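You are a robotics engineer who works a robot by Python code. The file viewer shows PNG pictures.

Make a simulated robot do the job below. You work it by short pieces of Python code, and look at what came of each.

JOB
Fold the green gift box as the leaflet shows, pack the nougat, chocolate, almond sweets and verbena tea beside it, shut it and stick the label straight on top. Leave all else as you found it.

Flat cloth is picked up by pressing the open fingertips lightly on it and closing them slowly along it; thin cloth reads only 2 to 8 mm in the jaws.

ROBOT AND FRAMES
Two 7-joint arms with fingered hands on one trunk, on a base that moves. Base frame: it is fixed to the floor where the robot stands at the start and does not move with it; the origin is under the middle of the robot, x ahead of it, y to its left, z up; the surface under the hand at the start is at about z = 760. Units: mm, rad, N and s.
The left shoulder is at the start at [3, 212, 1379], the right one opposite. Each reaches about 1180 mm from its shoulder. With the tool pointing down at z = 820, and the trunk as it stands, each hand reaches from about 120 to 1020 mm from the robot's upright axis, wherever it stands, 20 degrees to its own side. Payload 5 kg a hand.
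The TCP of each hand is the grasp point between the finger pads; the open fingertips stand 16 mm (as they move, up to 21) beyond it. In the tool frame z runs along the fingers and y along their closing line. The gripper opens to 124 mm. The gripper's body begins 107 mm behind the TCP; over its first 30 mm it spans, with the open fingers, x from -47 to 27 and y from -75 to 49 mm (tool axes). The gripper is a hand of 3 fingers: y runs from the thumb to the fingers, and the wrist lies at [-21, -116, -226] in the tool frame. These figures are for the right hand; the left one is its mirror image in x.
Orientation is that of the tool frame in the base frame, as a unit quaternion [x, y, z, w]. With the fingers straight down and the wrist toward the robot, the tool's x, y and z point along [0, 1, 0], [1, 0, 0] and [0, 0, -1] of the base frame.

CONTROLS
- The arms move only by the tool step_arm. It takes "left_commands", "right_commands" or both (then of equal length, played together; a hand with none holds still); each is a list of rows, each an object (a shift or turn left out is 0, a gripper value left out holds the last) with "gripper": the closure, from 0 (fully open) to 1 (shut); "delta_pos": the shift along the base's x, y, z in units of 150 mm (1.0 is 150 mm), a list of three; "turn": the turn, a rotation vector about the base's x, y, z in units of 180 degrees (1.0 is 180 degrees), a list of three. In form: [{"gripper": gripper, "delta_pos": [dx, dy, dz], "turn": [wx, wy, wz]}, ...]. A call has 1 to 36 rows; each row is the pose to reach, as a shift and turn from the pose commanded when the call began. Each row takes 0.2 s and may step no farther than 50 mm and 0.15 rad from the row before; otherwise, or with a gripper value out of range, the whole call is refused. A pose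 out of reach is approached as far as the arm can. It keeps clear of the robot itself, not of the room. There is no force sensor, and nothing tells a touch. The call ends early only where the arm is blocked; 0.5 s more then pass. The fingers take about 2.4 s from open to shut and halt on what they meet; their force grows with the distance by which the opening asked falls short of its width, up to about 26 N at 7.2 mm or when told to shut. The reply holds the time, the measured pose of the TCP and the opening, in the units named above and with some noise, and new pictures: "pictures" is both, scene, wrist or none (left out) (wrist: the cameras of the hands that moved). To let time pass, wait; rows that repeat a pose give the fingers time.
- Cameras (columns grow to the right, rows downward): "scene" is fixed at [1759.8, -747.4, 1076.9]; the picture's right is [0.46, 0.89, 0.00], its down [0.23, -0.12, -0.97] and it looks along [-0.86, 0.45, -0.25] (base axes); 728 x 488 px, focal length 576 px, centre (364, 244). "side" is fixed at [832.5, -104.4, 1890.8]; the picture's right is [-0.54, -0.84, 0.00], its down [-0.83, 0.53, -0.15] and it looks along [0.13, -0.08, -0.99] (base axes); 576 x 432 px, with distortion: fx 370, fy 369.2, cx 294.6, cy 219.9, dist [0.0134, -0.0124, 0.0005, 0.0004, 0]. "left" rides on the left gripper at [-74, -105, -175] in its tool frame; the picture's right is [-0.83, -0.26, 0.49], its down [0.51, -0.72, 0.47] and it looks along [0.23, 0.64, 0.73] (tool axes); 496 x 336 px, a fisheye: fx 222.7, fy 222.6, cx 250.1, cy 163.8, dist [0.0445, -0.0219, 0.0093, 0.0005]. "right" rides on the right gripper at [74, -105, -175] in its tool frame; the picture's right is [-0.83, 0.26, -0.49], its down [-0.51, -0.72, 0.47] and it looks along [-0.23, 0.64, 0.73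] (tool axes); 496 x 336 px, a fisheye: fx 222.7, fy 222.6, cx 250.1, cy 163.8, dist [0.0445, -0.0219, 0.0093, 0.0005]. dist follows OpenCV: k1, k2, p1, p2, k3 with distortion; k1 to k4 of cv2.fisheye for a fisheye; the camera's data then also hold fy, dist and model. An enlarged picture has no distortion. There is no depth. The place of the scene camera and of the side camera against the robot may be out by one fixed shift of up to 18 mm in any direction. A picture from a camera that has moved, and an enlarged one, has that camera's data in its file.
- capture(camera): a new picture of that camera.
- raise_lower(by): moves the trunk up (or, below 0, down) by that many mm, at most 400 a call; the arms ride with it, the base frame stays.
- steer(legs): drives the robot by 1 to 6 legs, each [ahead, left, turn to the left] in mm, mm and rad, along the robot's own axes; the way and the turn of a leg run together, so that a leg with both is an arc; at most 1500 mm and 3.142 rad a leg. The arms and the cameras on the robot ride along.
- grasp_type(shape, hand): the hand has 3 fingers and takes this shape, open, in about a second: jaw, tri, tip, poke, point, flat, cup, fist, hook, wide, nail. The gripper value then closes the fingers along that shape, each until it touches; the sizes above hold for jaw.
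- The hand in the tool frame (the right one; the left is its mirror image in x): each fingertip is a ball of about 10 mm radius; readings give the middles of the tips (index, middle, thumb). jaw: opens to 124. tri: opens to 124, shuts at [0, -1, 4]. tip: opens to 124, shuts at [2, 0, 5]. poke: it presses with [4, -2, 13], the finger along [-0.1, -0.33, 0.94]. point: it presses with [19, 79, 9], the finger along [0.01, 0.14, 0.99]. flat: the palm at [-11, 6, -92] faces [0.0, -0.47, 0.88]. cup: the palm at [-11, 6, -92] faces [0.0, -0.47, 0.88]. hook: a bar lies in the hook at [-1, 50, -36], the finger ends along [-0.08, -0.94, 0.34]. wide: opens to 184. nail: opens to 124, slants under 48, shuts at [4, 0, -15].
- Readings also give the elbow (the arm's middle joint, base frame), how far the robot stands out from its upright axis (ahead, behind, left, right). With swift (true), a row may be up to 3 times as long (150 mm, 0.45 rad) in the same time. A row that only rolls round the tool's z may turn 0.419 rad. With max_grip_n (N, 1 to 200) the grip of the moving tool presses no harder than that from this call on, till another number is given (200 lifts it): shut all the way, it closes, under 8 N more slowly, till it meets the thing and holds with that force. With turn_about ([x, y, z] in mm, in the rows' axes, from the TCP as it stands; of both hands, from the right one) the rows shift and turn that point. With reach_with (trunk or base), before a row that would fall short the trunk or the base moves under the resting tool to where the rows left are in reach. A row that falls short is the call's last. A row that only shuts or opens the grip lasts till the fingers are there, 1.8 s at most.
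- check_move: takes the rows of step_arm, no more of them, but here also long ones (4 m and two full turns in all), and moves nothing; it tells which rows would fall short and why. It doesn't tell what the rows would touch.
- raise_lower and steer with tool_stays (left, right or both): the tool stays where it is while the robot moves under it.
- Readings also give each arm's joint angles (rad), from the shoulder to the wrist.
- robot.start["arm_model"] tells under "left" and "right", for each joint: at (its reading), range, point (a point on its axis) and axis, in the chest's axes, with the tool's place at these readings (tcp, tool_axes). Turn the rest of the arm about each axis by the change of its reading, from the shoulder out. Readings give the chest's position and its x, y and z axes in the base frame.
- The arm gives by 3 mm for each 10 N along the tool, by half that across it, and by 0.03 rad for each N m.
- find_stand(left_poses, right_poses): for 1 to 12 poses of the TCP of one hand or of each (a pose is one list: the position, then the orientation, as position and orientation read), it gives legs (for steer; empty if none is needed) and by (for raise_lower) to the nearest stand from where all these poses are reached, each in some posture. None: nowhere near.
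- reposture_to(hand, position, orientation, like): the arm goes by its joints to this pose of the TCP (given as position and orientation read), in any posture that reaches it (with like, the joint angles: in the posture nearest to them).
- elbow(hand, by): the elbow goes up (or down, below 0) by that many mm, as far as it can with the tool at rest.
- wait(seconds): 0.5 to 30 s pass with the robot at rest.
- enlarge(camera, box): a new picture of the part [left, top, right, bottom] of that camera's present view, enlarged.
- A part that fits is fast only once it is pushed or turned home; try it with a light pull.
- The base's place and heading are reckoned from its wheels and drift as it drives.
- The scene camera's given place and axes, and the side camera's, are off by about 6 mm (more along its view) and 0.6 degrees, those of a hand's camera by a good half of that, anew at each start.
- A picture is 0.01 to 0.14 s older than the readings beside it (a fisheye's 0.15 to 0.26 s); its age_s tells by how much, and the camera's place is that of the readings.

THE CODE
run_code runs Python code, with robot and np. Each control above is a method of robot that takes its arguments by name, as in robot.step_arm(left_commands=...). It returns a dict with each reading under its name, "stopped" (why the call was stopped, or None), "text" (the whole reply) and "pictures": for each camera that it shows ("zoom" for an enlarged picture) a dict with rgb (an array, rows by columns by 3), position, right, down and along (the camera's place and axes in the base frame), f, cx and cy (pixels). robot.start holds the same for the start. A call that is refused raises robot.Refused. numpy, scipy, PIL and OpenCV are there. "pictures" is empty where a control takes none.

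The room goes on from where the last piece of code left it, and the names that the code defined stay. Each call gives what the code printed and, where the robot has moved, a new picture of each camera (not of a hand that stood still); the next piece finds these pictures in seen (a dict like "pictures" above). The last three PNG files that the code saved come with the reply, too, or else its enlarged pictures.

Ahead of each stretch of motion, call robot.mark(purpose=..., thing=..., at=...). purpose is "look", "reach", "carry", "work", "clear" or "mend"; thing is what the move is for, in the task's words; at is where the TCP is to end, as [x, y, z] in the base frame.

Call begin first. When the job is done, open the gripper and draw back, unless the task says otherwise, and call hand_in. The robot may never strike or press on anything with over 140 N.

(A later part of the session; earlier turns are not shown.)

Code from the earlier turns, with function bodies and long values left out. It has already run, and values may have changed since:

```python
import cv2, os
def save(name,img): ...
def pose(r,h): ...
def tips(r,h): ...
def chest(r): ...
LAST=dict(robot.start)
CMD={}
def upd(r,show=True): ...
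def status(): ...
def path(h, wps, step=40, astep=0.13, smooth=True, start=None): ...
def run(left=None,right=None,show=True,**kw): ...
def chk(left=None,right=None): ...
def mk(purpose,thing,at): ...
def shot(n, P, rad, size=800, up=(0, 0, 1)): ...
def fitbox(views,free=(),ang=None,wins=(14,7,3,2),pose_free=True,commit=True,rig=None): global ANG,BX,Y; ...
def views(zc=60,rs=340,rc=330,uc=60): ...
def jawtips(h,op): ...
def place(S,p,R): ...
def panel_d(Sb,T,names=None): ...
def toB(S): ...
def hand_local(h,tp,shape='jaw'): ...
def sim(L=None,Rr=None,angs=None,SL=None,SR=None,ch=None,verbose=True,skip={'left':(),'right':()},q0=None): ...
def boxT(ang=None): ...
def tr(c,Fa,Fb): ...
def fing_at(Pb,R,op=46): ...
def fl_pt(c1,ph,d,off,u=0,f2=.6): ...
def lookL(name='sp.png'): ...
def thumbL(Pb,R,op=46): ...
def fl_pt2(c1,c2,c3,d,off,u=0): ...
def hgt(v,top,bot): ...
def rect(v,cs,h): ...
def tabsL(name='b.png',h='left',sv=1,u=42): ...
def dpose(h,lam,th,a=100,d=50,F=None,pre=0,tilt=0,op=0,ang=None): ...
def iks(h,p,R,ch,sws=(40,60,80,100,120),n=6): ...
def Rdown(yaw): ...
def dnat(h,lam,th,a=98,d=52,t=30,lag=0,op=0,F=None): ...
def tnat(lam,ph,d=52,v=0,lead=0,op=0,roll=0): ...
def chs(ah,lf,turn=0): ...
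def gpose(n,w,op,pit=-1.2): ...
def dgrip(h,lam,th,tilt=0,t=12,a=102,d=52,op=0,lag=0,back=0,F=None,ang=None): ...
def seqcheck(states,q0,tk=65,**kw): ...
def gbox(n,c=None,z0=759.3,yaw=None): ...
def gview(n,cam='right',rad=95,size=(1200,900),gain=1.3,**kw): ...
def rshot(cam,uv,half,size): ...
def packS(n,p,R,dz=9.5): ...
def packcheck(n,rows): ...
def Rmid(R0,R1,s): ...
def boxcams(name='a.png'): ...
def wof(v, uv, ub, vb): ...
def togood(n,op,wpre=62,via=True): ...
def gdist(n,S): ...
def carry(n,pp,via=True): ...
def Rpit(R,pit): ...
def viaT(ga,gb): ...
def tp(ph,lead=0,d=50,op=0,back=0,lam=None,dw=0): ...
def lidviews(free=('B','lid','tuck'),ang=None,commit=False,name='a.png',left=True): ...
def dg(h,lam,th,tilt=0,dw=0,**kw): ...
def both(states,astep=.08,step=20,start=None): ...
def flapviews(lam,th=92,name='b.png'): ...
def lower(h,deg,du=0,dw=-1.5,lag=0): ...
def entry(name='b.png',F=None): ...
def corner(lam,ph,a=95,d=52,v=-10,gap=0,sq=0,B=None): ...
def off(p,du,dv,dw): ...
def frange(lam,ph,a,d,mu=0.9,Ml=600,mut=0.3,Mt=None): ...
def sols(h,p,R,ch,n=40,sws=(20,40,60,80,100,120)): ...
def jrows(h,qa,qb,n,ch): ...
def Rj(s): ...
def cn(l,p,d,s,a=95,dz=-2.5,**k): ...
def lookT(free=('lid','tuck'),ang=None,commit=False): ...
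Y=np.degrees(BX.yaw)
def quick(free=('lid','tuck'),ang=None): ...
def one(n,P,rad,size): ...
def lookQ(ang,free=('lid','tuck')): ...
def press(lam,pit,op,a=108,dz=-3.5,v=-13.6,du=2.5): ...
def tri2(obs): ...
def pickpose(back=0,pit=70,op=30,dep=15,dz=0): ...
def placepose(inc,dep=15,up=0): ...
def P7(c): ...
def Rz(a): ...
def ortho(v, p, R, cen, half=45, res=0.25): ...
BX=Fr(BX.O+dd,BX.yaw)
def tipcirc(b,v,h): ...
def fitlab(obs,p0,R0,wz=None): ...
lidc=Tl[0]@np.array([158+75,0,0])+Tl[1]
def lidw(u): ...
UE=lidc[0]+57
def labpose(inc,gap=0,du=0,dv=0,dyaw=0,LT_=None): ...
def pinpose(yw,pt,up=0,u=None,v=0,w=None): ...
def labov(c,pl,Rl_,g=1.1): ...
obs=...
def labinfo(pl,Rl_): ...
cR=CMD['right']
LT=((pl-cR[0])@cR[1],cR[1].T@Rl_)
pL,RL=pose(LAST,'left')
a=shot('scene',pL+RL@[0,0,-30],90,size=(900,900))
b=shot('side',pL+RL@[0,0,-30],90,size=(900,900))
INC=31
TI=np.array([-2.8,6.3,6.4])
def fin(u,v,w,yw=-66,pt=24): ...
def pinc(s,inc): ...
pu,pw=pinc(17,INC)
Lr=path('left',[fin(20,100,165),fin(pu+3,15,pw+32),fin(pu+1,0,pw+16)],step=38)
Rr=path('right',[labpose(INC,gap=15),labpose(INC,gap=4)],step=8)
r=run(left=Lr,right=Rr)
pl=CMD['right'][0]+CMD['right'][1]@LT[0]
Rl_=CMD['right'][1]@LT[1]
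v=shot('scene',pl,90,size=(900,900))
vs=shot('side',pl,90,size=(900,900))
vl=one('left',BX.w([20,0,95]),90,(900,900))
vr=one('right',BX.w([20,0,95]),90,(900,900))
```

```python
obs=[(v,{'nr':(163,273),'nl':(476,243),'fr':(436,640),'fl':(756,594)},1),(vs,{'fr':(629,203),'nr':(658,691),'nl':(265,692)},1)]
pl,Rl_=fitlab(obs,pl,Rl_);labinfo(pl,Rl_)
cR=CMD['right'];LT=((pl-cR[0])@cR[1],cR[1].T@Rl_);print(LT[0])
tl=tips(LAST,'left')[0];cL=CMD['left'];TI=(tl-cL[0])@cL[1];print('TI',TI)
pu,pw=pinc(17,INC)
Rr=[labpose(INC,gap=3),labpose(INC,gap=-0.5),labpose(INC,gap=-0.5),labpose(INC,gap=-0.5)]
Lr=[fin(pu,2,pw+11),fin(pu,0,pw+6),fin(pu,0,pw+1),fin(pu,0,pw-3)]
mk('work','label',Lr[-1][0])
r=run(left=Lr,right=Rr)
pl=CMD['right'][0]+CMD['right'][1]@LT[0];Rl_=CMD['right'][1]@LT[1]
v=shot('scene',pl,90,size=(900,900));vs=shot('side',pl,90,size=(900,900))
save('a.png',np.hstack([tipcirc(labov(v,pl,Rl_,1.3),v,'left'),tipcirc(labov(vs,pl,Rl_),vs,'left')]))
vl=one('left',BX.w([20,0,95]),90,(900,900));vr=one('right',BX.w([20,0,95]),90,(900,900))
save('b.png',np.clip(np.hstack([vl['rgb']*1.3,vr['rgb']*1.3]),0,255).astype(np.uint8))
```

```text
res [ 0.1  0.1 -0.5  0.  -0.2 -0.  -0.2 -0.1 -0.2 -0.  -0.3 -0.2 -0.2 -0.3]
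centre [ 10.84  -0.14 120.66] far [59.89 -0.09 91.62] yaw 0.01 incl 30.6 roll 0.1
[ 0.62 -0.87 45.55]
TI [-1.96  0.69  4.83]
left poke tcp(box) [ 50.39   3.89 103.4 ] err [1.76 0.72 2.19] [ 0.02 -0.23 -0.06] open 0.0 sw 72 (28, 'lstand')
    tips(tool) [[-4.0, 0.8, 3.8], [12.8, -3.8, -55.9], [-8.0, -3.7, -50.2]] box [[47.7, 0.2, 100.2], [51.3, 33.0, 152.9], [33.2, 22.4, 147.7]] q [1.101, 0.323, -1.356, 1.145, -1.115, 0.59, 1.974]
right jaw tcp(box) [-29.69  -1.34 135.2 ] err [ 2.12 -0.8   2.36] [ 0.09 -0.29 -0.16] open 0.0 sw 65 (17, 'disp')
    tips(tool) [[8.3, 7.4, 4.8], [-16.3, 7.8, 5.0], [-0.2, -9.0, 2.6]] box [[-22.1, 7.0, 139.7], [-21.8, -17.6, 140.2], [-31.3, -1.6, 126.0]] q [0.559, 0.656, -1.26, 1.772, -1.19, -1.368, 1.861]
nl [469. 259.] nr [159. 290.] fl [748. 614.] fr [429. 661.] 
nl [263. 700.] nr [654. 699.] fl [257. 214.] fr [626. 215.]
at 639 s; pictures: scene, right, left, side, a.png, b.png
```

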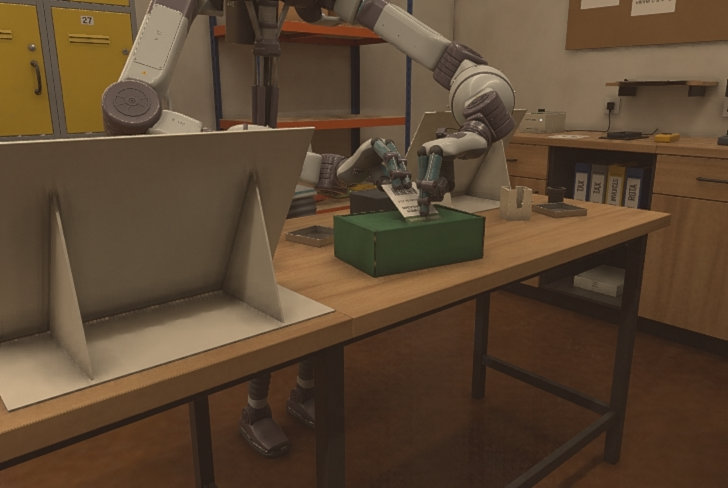

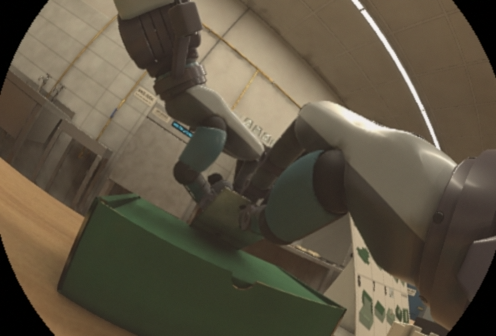

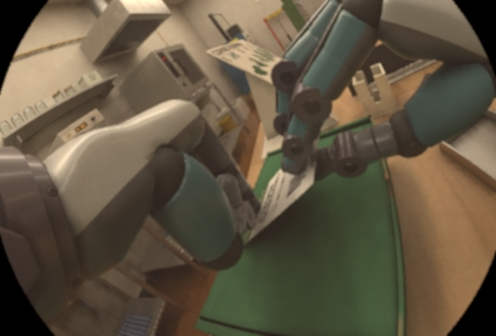

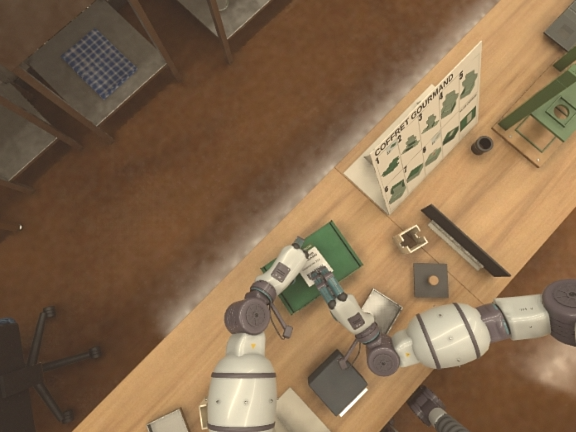

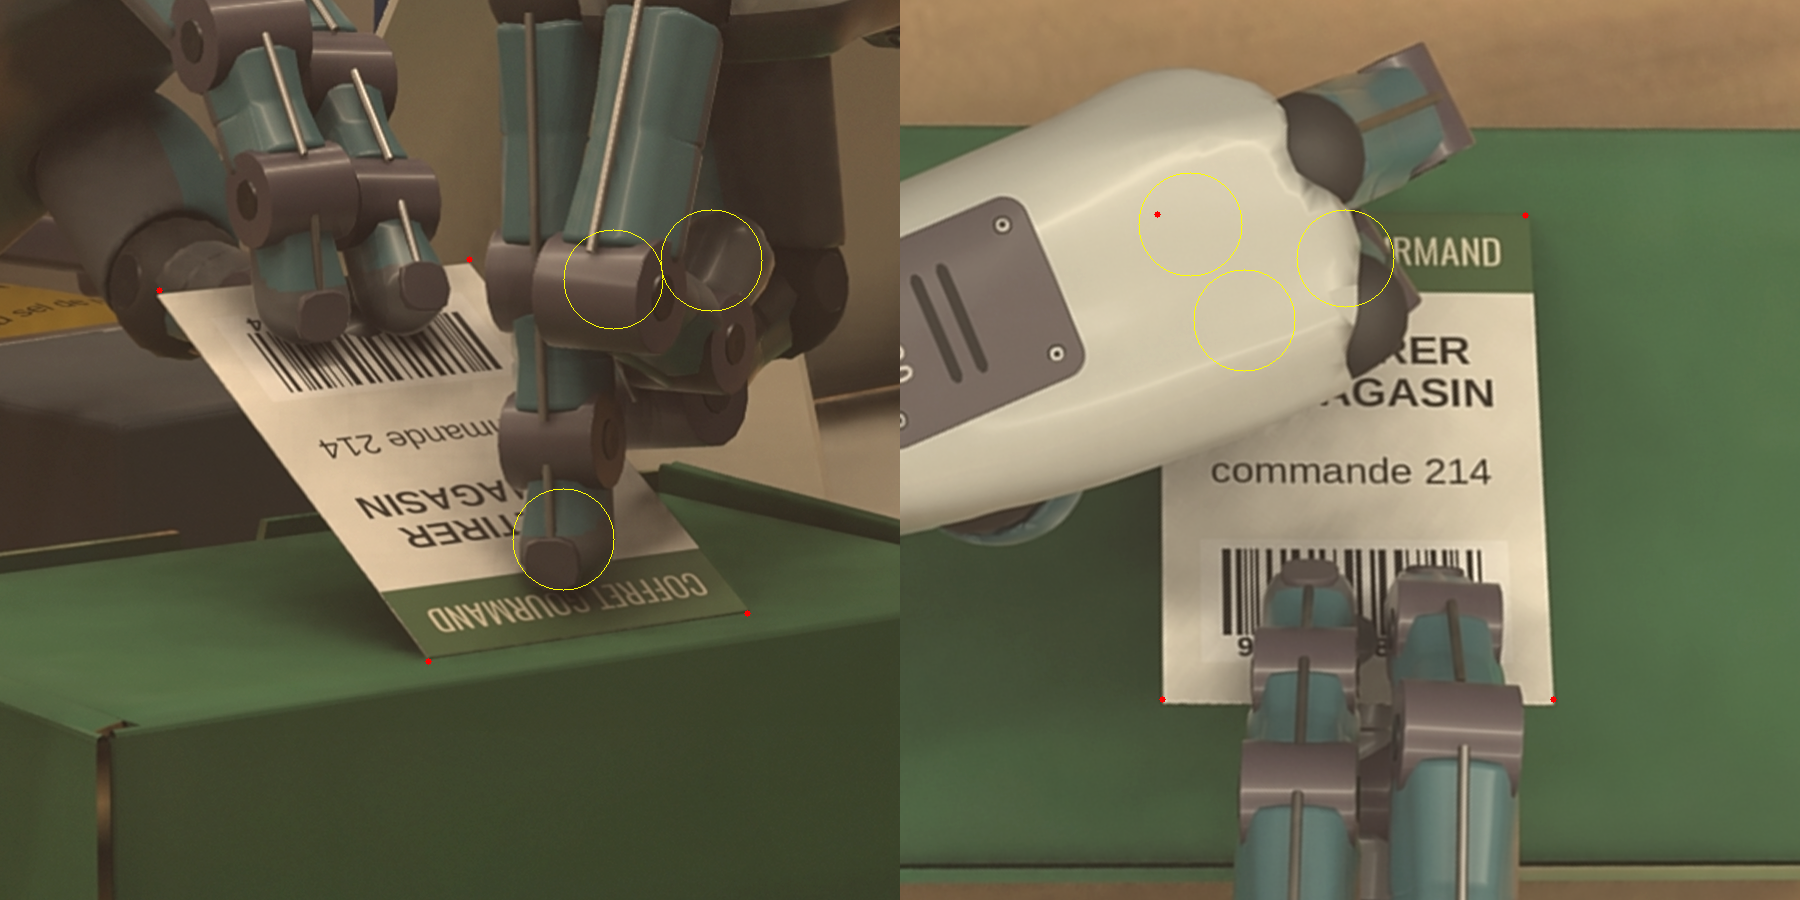

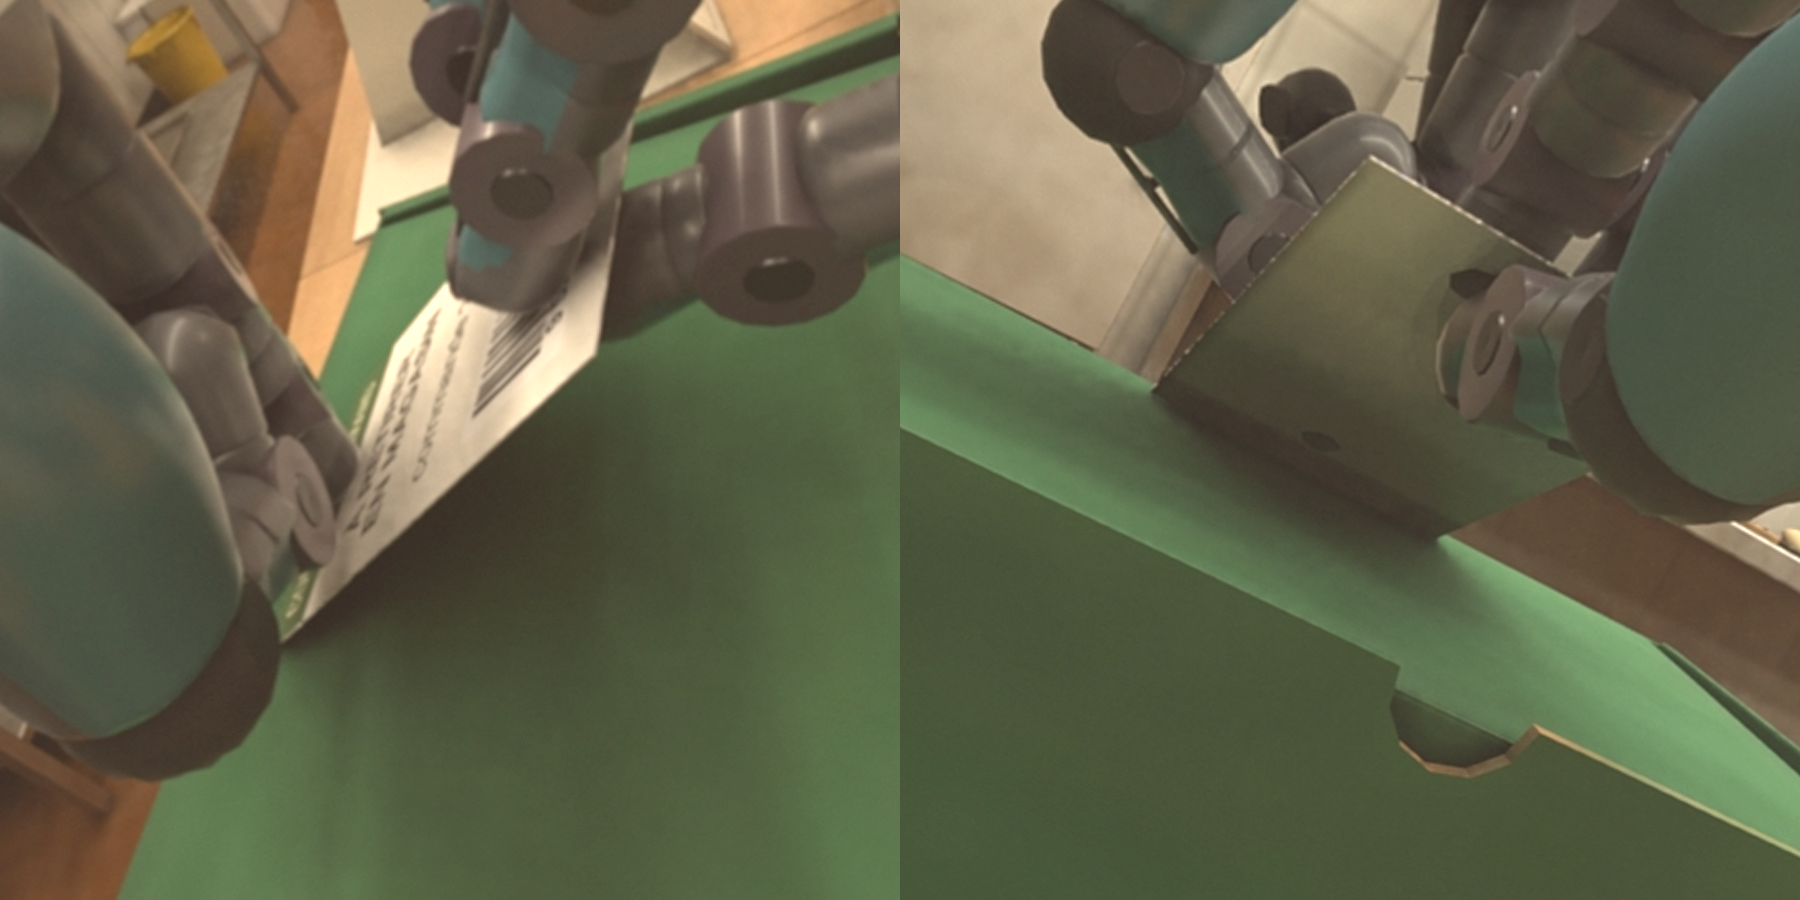

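```python
cR=CMD['right'];tb0=tips(LAST,'right')[2];pit0=np.degrees(np.arctan2(*((BX.R.T@cR[1])[[2,0],1])))
offR=tb0-(cR[0]+cR[1]@np.array([0,-9,2.6]));print(pit0,offR)
def th(u,w,pit,op):
    R=Rpit(cR[1],pit-pit0);t=np.array([0,-(op/2+10) if op>0 else -9,2.8]);return [BX.w([u,-1.6,w])-offR-R@t,R,1-max(op,0)/124]
Rr=[th(-32.5,123,62,9),th(-34.5,118,59,17),th(-37,111,55,24),th(-40,105,52,28),th(-47,102,50,28),th(-57,101,49,28),th(-68,101,48,28),th(-82,104,47,28)]
Lr=[fin(u_,0,w_) for u_,w_ in[(47.7,96.2),(47.4,95.2),(47,94),(46.8,93),(46.6,92.3),(46.4,91.5),(46.2,90),(46,89.3)]]
q=sim(Lr,Rr,skip={'left':(0,1),'right':()})
for a in Rr:
    S=toB(place(hand_local('right',jawtips('right',124*(1-a[2]))),a[0]+offR,a[1]));pd=panel_d(S,boxT());print(BX.b(a[0]).round(),S[0,:3].round(),{k:(pd[k].min().round(1),int(pd[k].argmin())) for k in('F','lid')},'cam',S[32,:3].round())
```

```text
63.93847736126678 [ 2.19 -0.92  2.35]
left obs (26, 6, 43, 'lstand') box (15, 7, 2, 'lid') ikerr 0.0 lim 0.72 |q6|min 0.59 sw end 72 q [ 1.09  0.32 -1.36  1.14 -1.12  0.59  1.97]
right obs (25, 0, 32, 'disp') box (8, 5, 16, 'lid') ikerr 0.0 lim 0.56 |q6|min 1.31 sw end 62 q [ 0.54  0.7  -1.22  1.96 -0.86 -1.36  1.66]
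between 24 at 3 of 8
[-30.  -0. 135.] [-18.   7. 147.] {'F': (np.float64(33.0), 18), 'lid': (np.float64(30.6), 18)} cam [-246.   73.  123.]
[-30.  -0. 133.] [-14.   7. 148.] {'F': (np.float64(28.6), 18), 'lid': (np.float64(26.6), 18)} cam [-246.   73.  133.]
[-29.  -0. 128.] [-11.   7. 146.] {'F': (np.float64(23.0), 18), 'lid': (np.float64(19.8), 16)} cam [-245.   73.  143.]
[-30.  -0. 123.] [ -9.   7. 141.] {'F': (np.float64(17.9), 18), 'lid': (np.float64(13.9), 16)} cam [-244.   73.  150.]
[-36.  -0. 120.] [-15.   7. 137.] {'F': (np.float64(13.9), 18), 'lid': (np.float64(11.1), 16)} cam [-250.   73.  154.]
[-46.  -0. 119.] [-25.   7. 136.] {'F': (np.float64(13.1), 18), 'lid': (np.float64(10.4), 16)} cam [-259.   73.  156.]
[-56.  -0. 118.] [-35.   7. 135.] {'F': (np.float64(11.0), 16), 'lid': (np.float64(10.7), 16)} cam [-269.   73.  160.]
[-70.  -0. 121.] [-48.   7. 138.] {'F': (np.float64(12.4), 16), 'lid': (np.float64(14.9), 16)} cam [-282.   73.  166.]
at 639 s; pictures: none, as the robot has not moved
```

```python
mk('carry','label',Rr[-1][0])
r=run(left=Lr,right=Rr)
pl=BX.w([lidc[0],0,lidc[2]]);Rl_=BX.R
v=shot('scene',pl,100,size=(900,900));vs=shot('side',pl,100,size=(900,900))
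save('a.png',np.hstack([labov(v,pl,Rl_,1.3),labov(vs,pl,Rl_)]))
vl=one('left',BX.w([0,0,85]),90,(900,900));vr=one('right',BX.w([0,0,85]),90,(900,900))
save('b.png',np.clip(np.hstack([vl['rgb']*1.2,vr['rgb']*1.3]),0,255).astype(np.uint8))
```

```text
left poke tcp(box) [47.89  3.96 95.7 ] err [1.16 0.79 2.27] [ 0.02 -0.23 -0.06] open 0.0 sw 72 (22, 'lstand')
    tips(tool) [[-4.9, 0.7, 4.3], [12.8, -3.8, -55.9], [-7.8, -4.6, -49.7]] box [[44.4, -0.2, 92.0], [48.8, 33.1, 145.2], [30.7, 23.1, 139.2]] q [1.093, 0.321, -1.356, 1.141, -1.115, 0.585, 1.965]
right jaw tcp(box) [-69.2   -1.22 126.5 ] err [ 0.65 -0.83  5.39] [ 0.16 -0.43  0.08] open 29.5 sw 63 (72, 'disp')
    tips(tool) [[7.7, 22.2, 5.7], [-16.0, 24.0, 5.0], [0.2, -25.8, 4.4]] box [[-50.0, 6.6, 138.9], [-49.2, -17.0, 140.9], [-83.4, -1.2, 104.5]] q [0.545, 0.705, -1.227, 1.962, -0.857, -1.365, 1.665]
nl [449. 390.] nr [172. 426.] fl [742. 475.] fr [451. 518.] 
nl [279. 707.] nr [620. 706.] fl [279. 193.] fr [620. 194.]
at 642 s; pictures: scene, right, left, side, a.png, b.png
```

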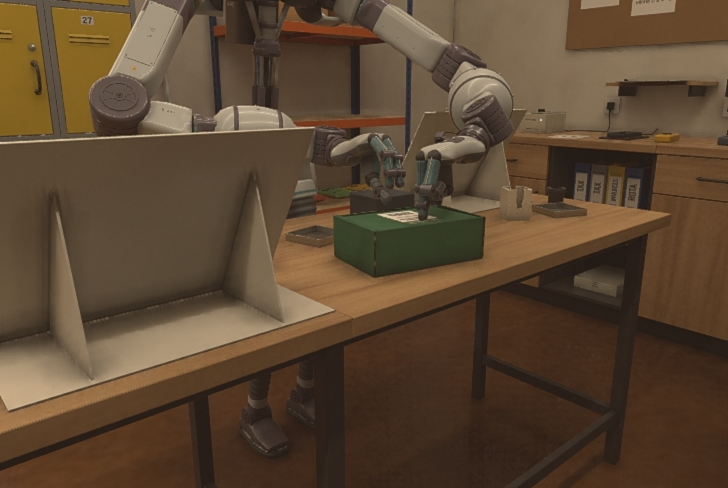

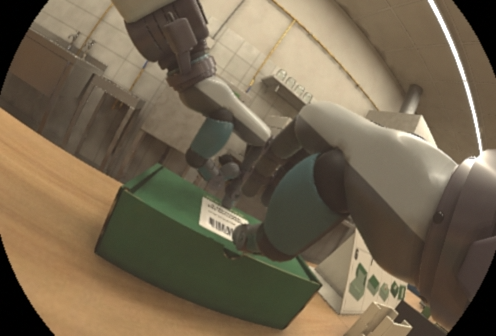

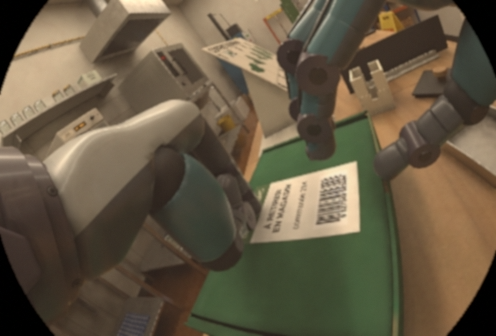

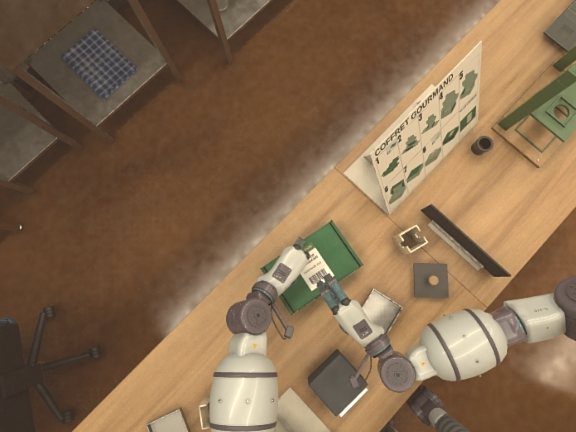

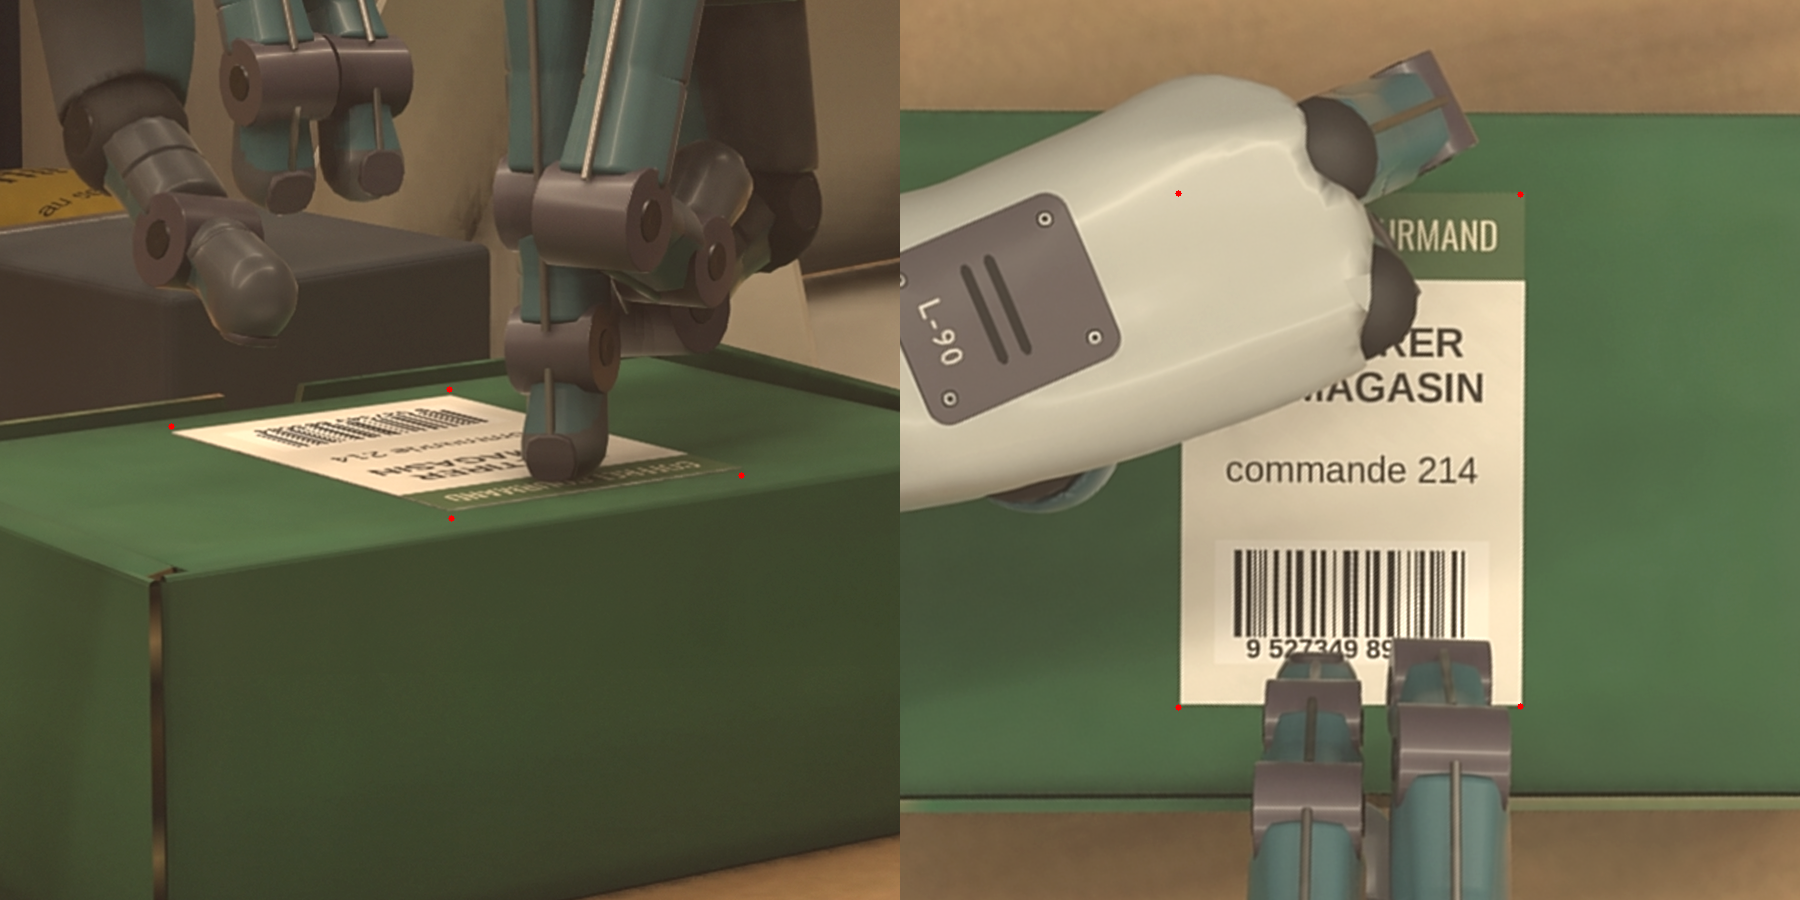

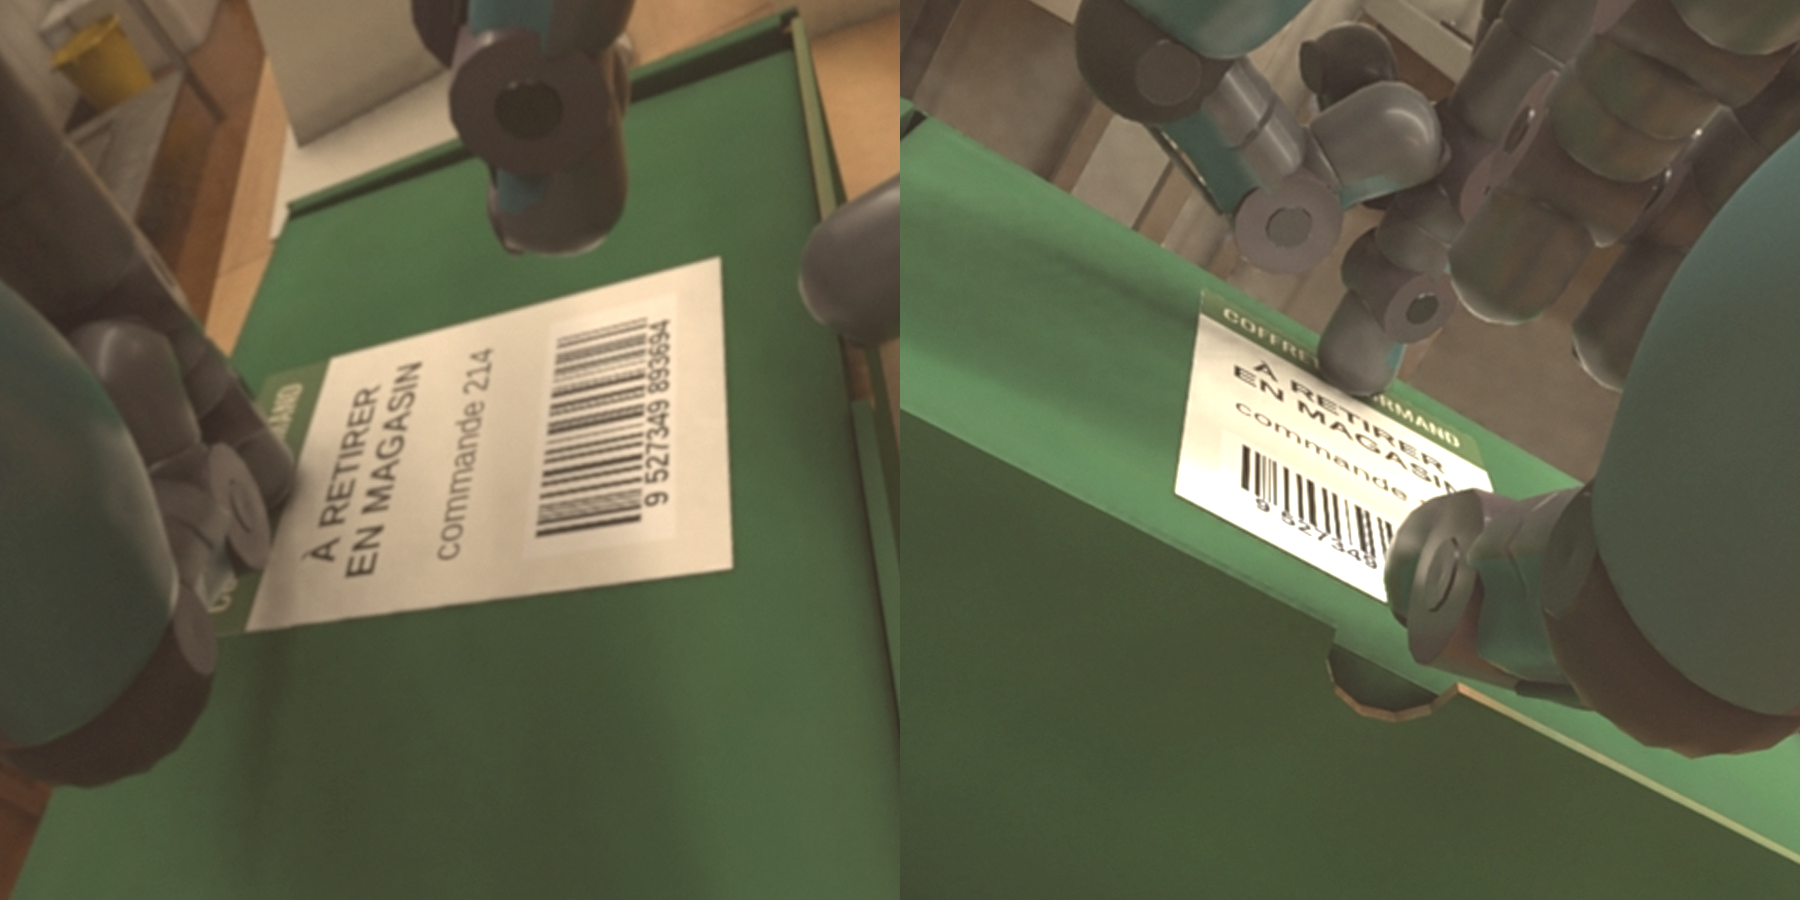

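```python
ch=chest(LAST);cR=CMD['right']
Rr=path('right',[(cR[0]+BX.R@[-30,-15,25],Rpit(cR[1],-5),None),(BX.w([-170,-130,215]),Rpit(Rdown(Y+8),28),0.0)],step=35,astep=.1)
def dab(u,w0,pt): return [fin(u+8,0,w0+12,pt=pt),fin(u+1,0,w0+7,pt=pt),fin(u,0,w0,pt=pt),fin(u,0,w0-4.5,pt=pt),fin(u,0,w0-4.5,pt=pt),fin(u,0,w0-4.5,pt=pt)]
Lr=[fin(46,0,95,pt=23.5),fin(43,0,104,pt=22),fin(27,0,108,pt=20)]+dab(0,91.2,18)+[fin(0,0,94,pt=18),fin(-4,0,103,pt=17),fin(-18,0,106,pt=16)]+dab(-42,89.3,15)
q=sim(Lr,Rr,skip={'left':(0,1),'right':()});chk(left=Lr,right=Rr);print(len(Lr),len(Rr))
```

```text
left obs (32, 0, 43, 'lstand') box (13, 15, 2, 'lid') ikerr 0.0 lim 0.51 |q6|min 0.42 sw end 87 q [ 1.25  0.44 -1.67  1.46 -1.4   0.42  2.47]
right obs (104, 0, 32, 'disp') box (42, 0, 16, 'F') ikerr 0.0 lim 0.06 |q6|min 1.26 sw end 86 q [ 0.52  1.2  -1.13  2.45 -0.33 -1.26  1.56]
between 76 at 3 of 18
check: every row is in reach
left fingertips at the last pose, as now bent (base frame): [[807.0, -157.0, 846.0], [814.0, -131.0, 902.0], [796.0, -140.0, 896.0]]
right fingertips at the last pose, as now bent (base frame): [[707.0, -278.0, 985.0], [711.0, -301.0, 985.0], [665.0, -293.0, 963.0]]
18 11
at 642 s; pictures: scene, side
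```

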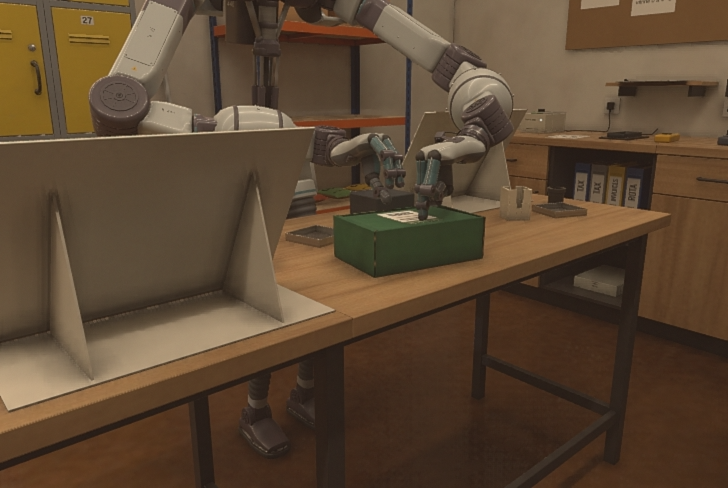

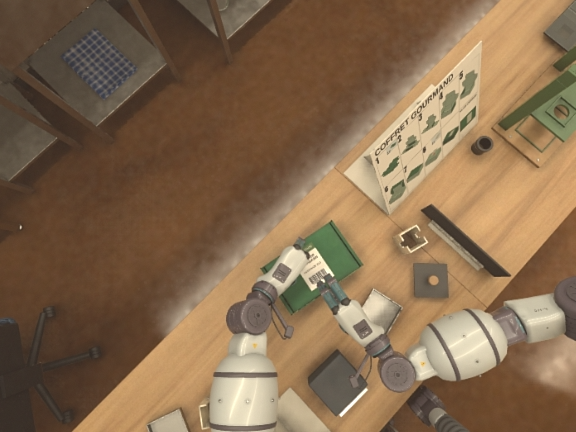

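```python
Rr=path('right',[(cR[0]+BX.R@[-22,-25,25],Rpit(cR[1],-5),None),(BX.w([-140,-190,190]),Rpit(Rdown(Y+8),32),0.0)],step=35,astep=.1)
q=sim(Lr,Rr,skip={'left':(0,1),'right':()});print(len(Rr))
n1=9
if len(Rr)>n1: Rr=[Rr[i] for i in np.linspace(0,len(Rr)-1,n1).round().astype(int)] if False else path('right',[(cR[0]+BX.R@[-22,-25,25],Rpit(cR[1],-5),None),(BX.w([-140,-190,190]),Rpit(Rdown(Y+8),32),0.03)],step=36,astep=.1)
print(len(Rr))
mk('work','label',Lr[n1-1][0])
r=run(left=Lr[:n1],right=Rr)
v=shot('scene',pl,100,size=(900,900));vs=shot('side',pl,100,size=(900,900))
save('a.png',np.hstack([labov(v,pl,Rl_,1.3),labov(vs,pl,Rl_)]))
```

```text
left obs (32, 0, 43, 'lstand') box (13, 15, 2, 'lid') ikerr 0.0 lim 0.51 |q6|min 0.42 sw end 87 q [ 1.25  0.44 -1.67  1.46 -1.4   0.42  2.47]
right obs (102, 10, 16, 'rcup') box (39, 0, 16, 'F') ikerr 0.0 lim 0.16 |q6|min 1.10 sw end 98 q [ 0.48  1.31 -1.14  2.35 -0.49 -1.1   1.75]
between 75 at 3 of 18
11
10
left poke tcp(box) [ 3.2   1.33 95.7 ] err [ 2.29 -1.44  4.62] [-0.56 -0.47  0.17] open 0.0 sw 81 (49, 'lstand')
    tips(tool) [[-4.1, 0.7, 4.4], [12.8, -3.8, -55.9], [-7.8, -4.6, -49.7]] box [[0.3, -2.2, 91.7], [5.9, 26.1, 147.5], [-12.4, 16.6, 141.3]] q [1.183, 0.394, -1.536, 1.321, -1.26, 0.487, 2.239]
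right jaw tcp(box) [-138.17 -192.84  195.3 ] err [ 1.83 -2.84  5.3 ] [ 0.15 -0.46 -0.05] open 117.6 sw 98 (180, 'rcup')
    tips(tool) [[8.6, 68.6, 4.5], [-16.8, 70.3, 5.0], [-0.7, -71.2, 2.9]] box [[-79.6, -176.0, 228.4], [-74.4, -201.0, 228.8], [-196.0, -201.6, 154.6]] q [0.473, 1.319, -1.129, 2.351, -0.487, -1.093, 1.754]
nl [449. 390.] nr [172. 426.] fl [742. 475.] fr [451. 518.] 
nl [279. 707.] nr [620. 706.] fl [279. 193.] fr [620. 194.]
at 645 s; pictures: scene, right, left, side, a.png
```

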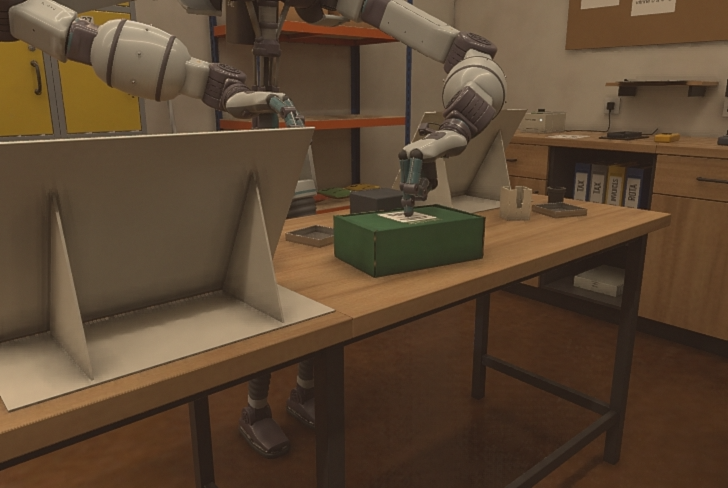

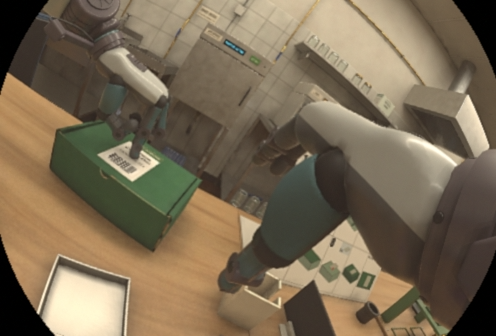

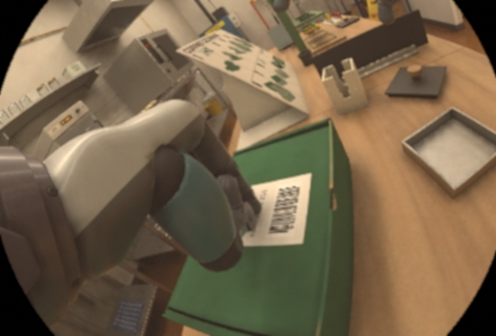

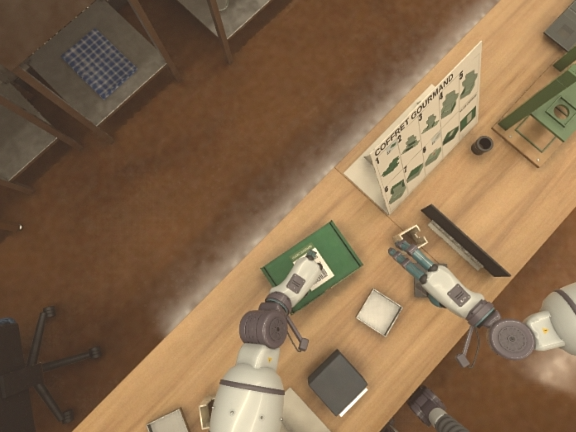

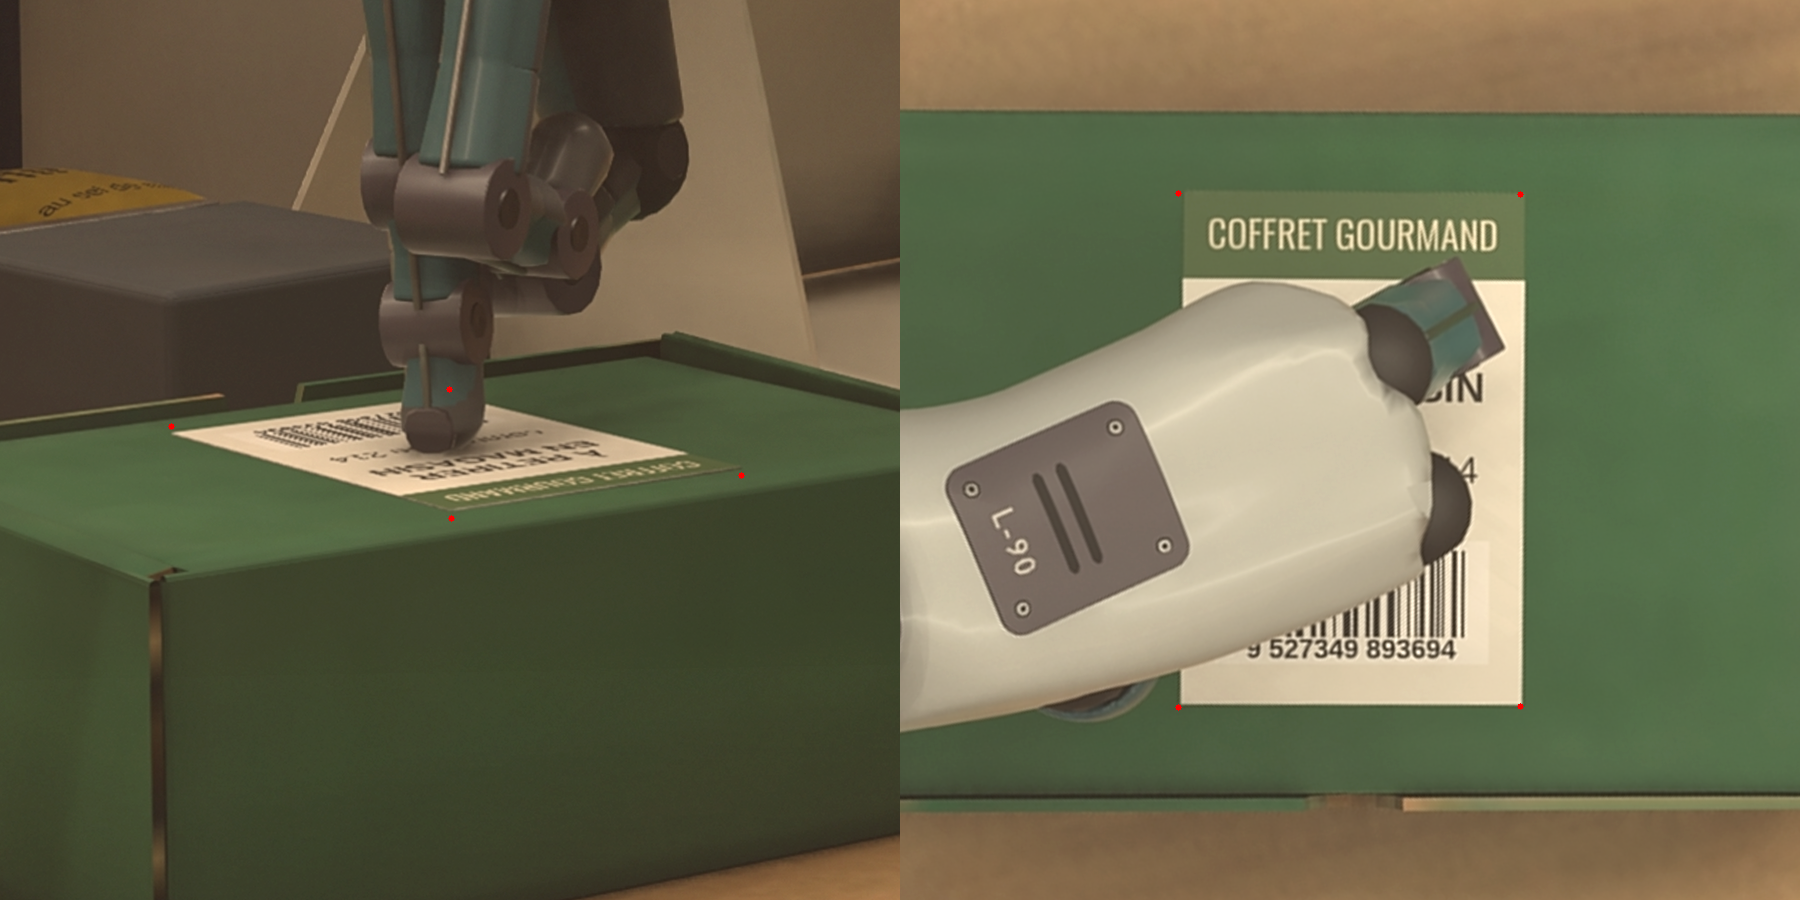

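```python
La=Lr[n1:-1]
Lb=[fin(-42,0,93,pt=15)]+path('left',[fin(-42,12,125,pt=15),fin(-38,90,190,pt=14),fin(-30,230,235,yw=-66,pt=14)],step=40,start=fin(-42,0,93,pt=15))
q=sim(La+Lb,None,skip={'left':(0,1),'right':()})
mk('work','label',La[-1][0])
r=run(left=La)
if not r['stopped']:
    mk('clear','label',Lb[-1][0])
    r=run(left=Lb)
```

```text
left obs (43, 6, 46, 'lstand') box (13, 6, 2, 'lid') ikerr 0.0 lim 0.48 |q6|min 0.42 sw end 87 q [ 1.35  0.78 -1.48  1.54 -1.1   0.76  2.18]
right obs (102, 0, 16, 'rcup') box (138, 0, 0, 'SR') ikerr 0.0 lim 0.16 |q6|min 1.10 sw end 98 q [ 0.47  1.31 -1.13  2.35 -0.49 -1.1   1.75]
between 141 at 4 of 17
left poke tcp(box) [-37.29   2.18  95.1 ] err [ 3.7  -0.37  5.81] [-0.14 -0.35  0.29] open 0.0 sw 88 (45, 'lstand')
    tips(tool) [[-5.8, -0.8, 4.2], [12.8, -3.8, -55.9], [-8.2, -3.9, -49.2]] box [[-42.4, -0.5, 90.8], [-33.4, 24.1, 148.1], [-51.8, 14.0, 141.5]] q [1.255, 0.443, -1.67, 1.459, -1.398, 0.415, 2.468]
right jaw tcp(box) [-137.98 -193.14  195.1 ] err [ 2.02 -3.14  5.1 ] [ 0.15 -0.46 -0.05] open 117.7 sw 98 (179, 'rcup')
    tips(tool) [[9.7, 67.5, 4.6], [-16.8, 70.3, 5.0], [-0.7, -71.2, 2.9]] box [[-80.5, -175.4, 227.5], [-74.3, -201.3, 228.6], [-195.8, -201.9, 154.4]] q [0.473, 1.319, -1.129, 2.351, -0.487, -1.091, 1.756]
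left poke tcp(box) [-28.43 233.12 238.4 ] err [ 0.53  0.64 -1.12] [-0.3  -0.39  0.15] open 0.0 sw 86 (139, 'lstand')
    tips(tool) [[-5.3, 1.5, 4.7], [12.8, -3.8, -55.9], [-8.2, -3.9, -49.2]] box [[-32.2, 228.6, 234.2], [-24.2, 254.3, 291.6], [-42.7, 244.3, 285.0]] q [1.344, 0.784, -1.463, 1.534, -1.101, 0.761, 2.175]
right jaw tcp(box) [-136.33 -191.39  194.6 ] err [ 3.67 -1.39  4.6 ] [ 0.11 -0.39 -0.23] open 117.7 sw 98 (179, 'rcup')
    tips(tool) [[9.7, 67.5, 4.6], [-16.8, 70.3, 5.0], [-0.7, -71.2, 2.9]] box [[-78.7, -173.8, 226.9], [-72.6, -199.7, 228.0], [-194.3, -200.0, 154.0]] q [0.473, 1.319, -1.129, 2.351, -0.487, -1.091, 1.756]
at 649 s; pictures: scene, left, side
```

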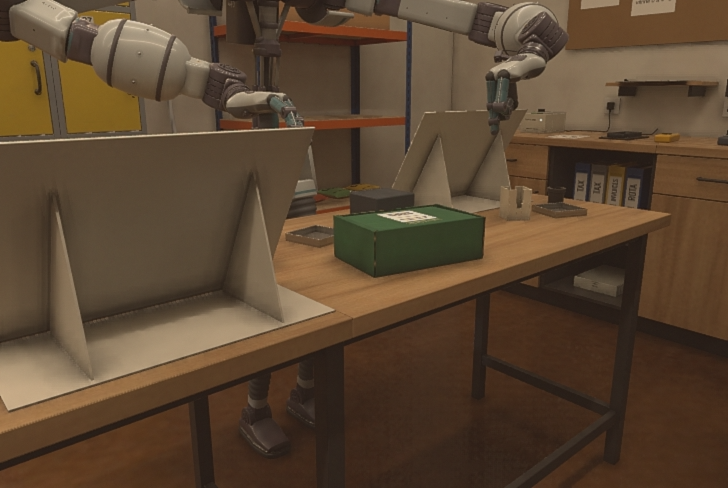

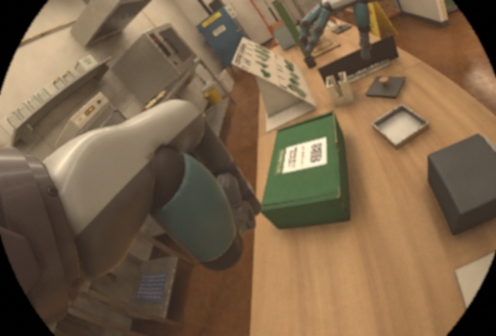

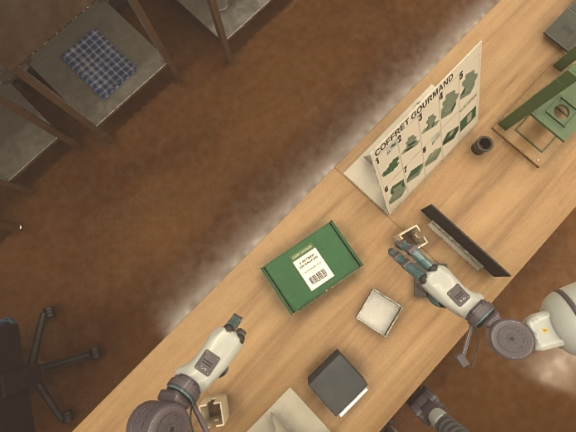

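```python
r=robot.grasp_type(shape='jaw',hand='left');upd(r,False);CMD['left'][2]=0.0
upd(robot.wait(seconds=3))
V=views(zc=50,rs=170,rc=190,uc=0);F,A=fitbox(V,['lid'],commit=False,wins=(8,5,2.5))
save('a.png',np.hstack([cv2.resize(np.clip(V[0]['rgb']*1.15,0,255).astype(np.uint8),(793,700),interpolation=cv2.INTER_AREA),cv2.resize(np.clip(V[1]['rgb']*1.5,0,255).astype(np.uint8),(1089,700),interpolation=cv2.INTER_AREA)[:,50:1040]]))
vl=shot('left',BX.w([0,0,50]),150,size=(880,800));vr=shot('right',BX.w([0,0,50]),150,size=(880,800))
save('b.png',np.clip(np.hstack([vl['rgb']*1.4,vr['rgb']*1.4]),0,255).astype(np.uint8))
now={n:robot.capture(camera=n)['pictures'][n]['rgb'] for n in('side','scene')};st0=robot.start['pictures']
top=np.hstack([cv2.resize(i,(864,648)) for i in(st0['side']['rgb'],now['side'])]);bot=np.hstack([cv2.resize(i,(864,579)) for i in(st0['scene']['rgb'],now['scene'])])
save('c.png',np.clip(np.vstack([top,bot])*1.2,0,255).astype(np.uint8))
```

```text
left jaw tcp(box) [-26.87 231.67 239.1 ] err [ 2.09 -0.8  -0.42] [-0.19 -0.37  0.15] open 117.7 sw 87 (140, 'lstand')
    tips(tool) [[-8.1, 68.8, 4.9], [15.4, 71.5, 5.2], [-1.1, -72.1, 2.7]] box [[-6.5, 166.4, 251.3], [16.0, 173.6, 251.8], [-56.1, 294.4, 218.6]] q [1.346, 0.784, -1.466, 1.536, -1.105, 0.761, 2.178]
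right jaw tcp(box) [-136.42 -191.09  194.2 ] err [ 3.58 -1.09  4.2 ] [ 0.11 -0.39 -0.23] open 117.7 sw 98 (179, 'rcup')
    tips(tool) [[9.7, 67.5, 4.6], [-16.8, 70.3, 5.0], [-0.7, -71.2, 2.9]] box [[-78.8, -173.5, 226.5], [-72.7, -199.4, 227.6], [-194.4, -199.7, 153.6]] q [0.473, 1.319, -1.129, 2.351, -0.487, -1.091, 1.756]
fit [-0.05  0.08 -0.  ] {'lid': 90.6} med res 1.24 {'F': 46, 'B': 41, 'lid': 87, 'tuck': 5, 'eBL': 3, 'eFL': 4, 'SL': 56, 'spL': 42, 'eBR': 6, 'eFR': 12, 'SR': 37, 'spR': 25, 'IR': 5, 'IL': 20}
at 653 s; pictures: scene, left, side, a.png, b.png, c.png
```

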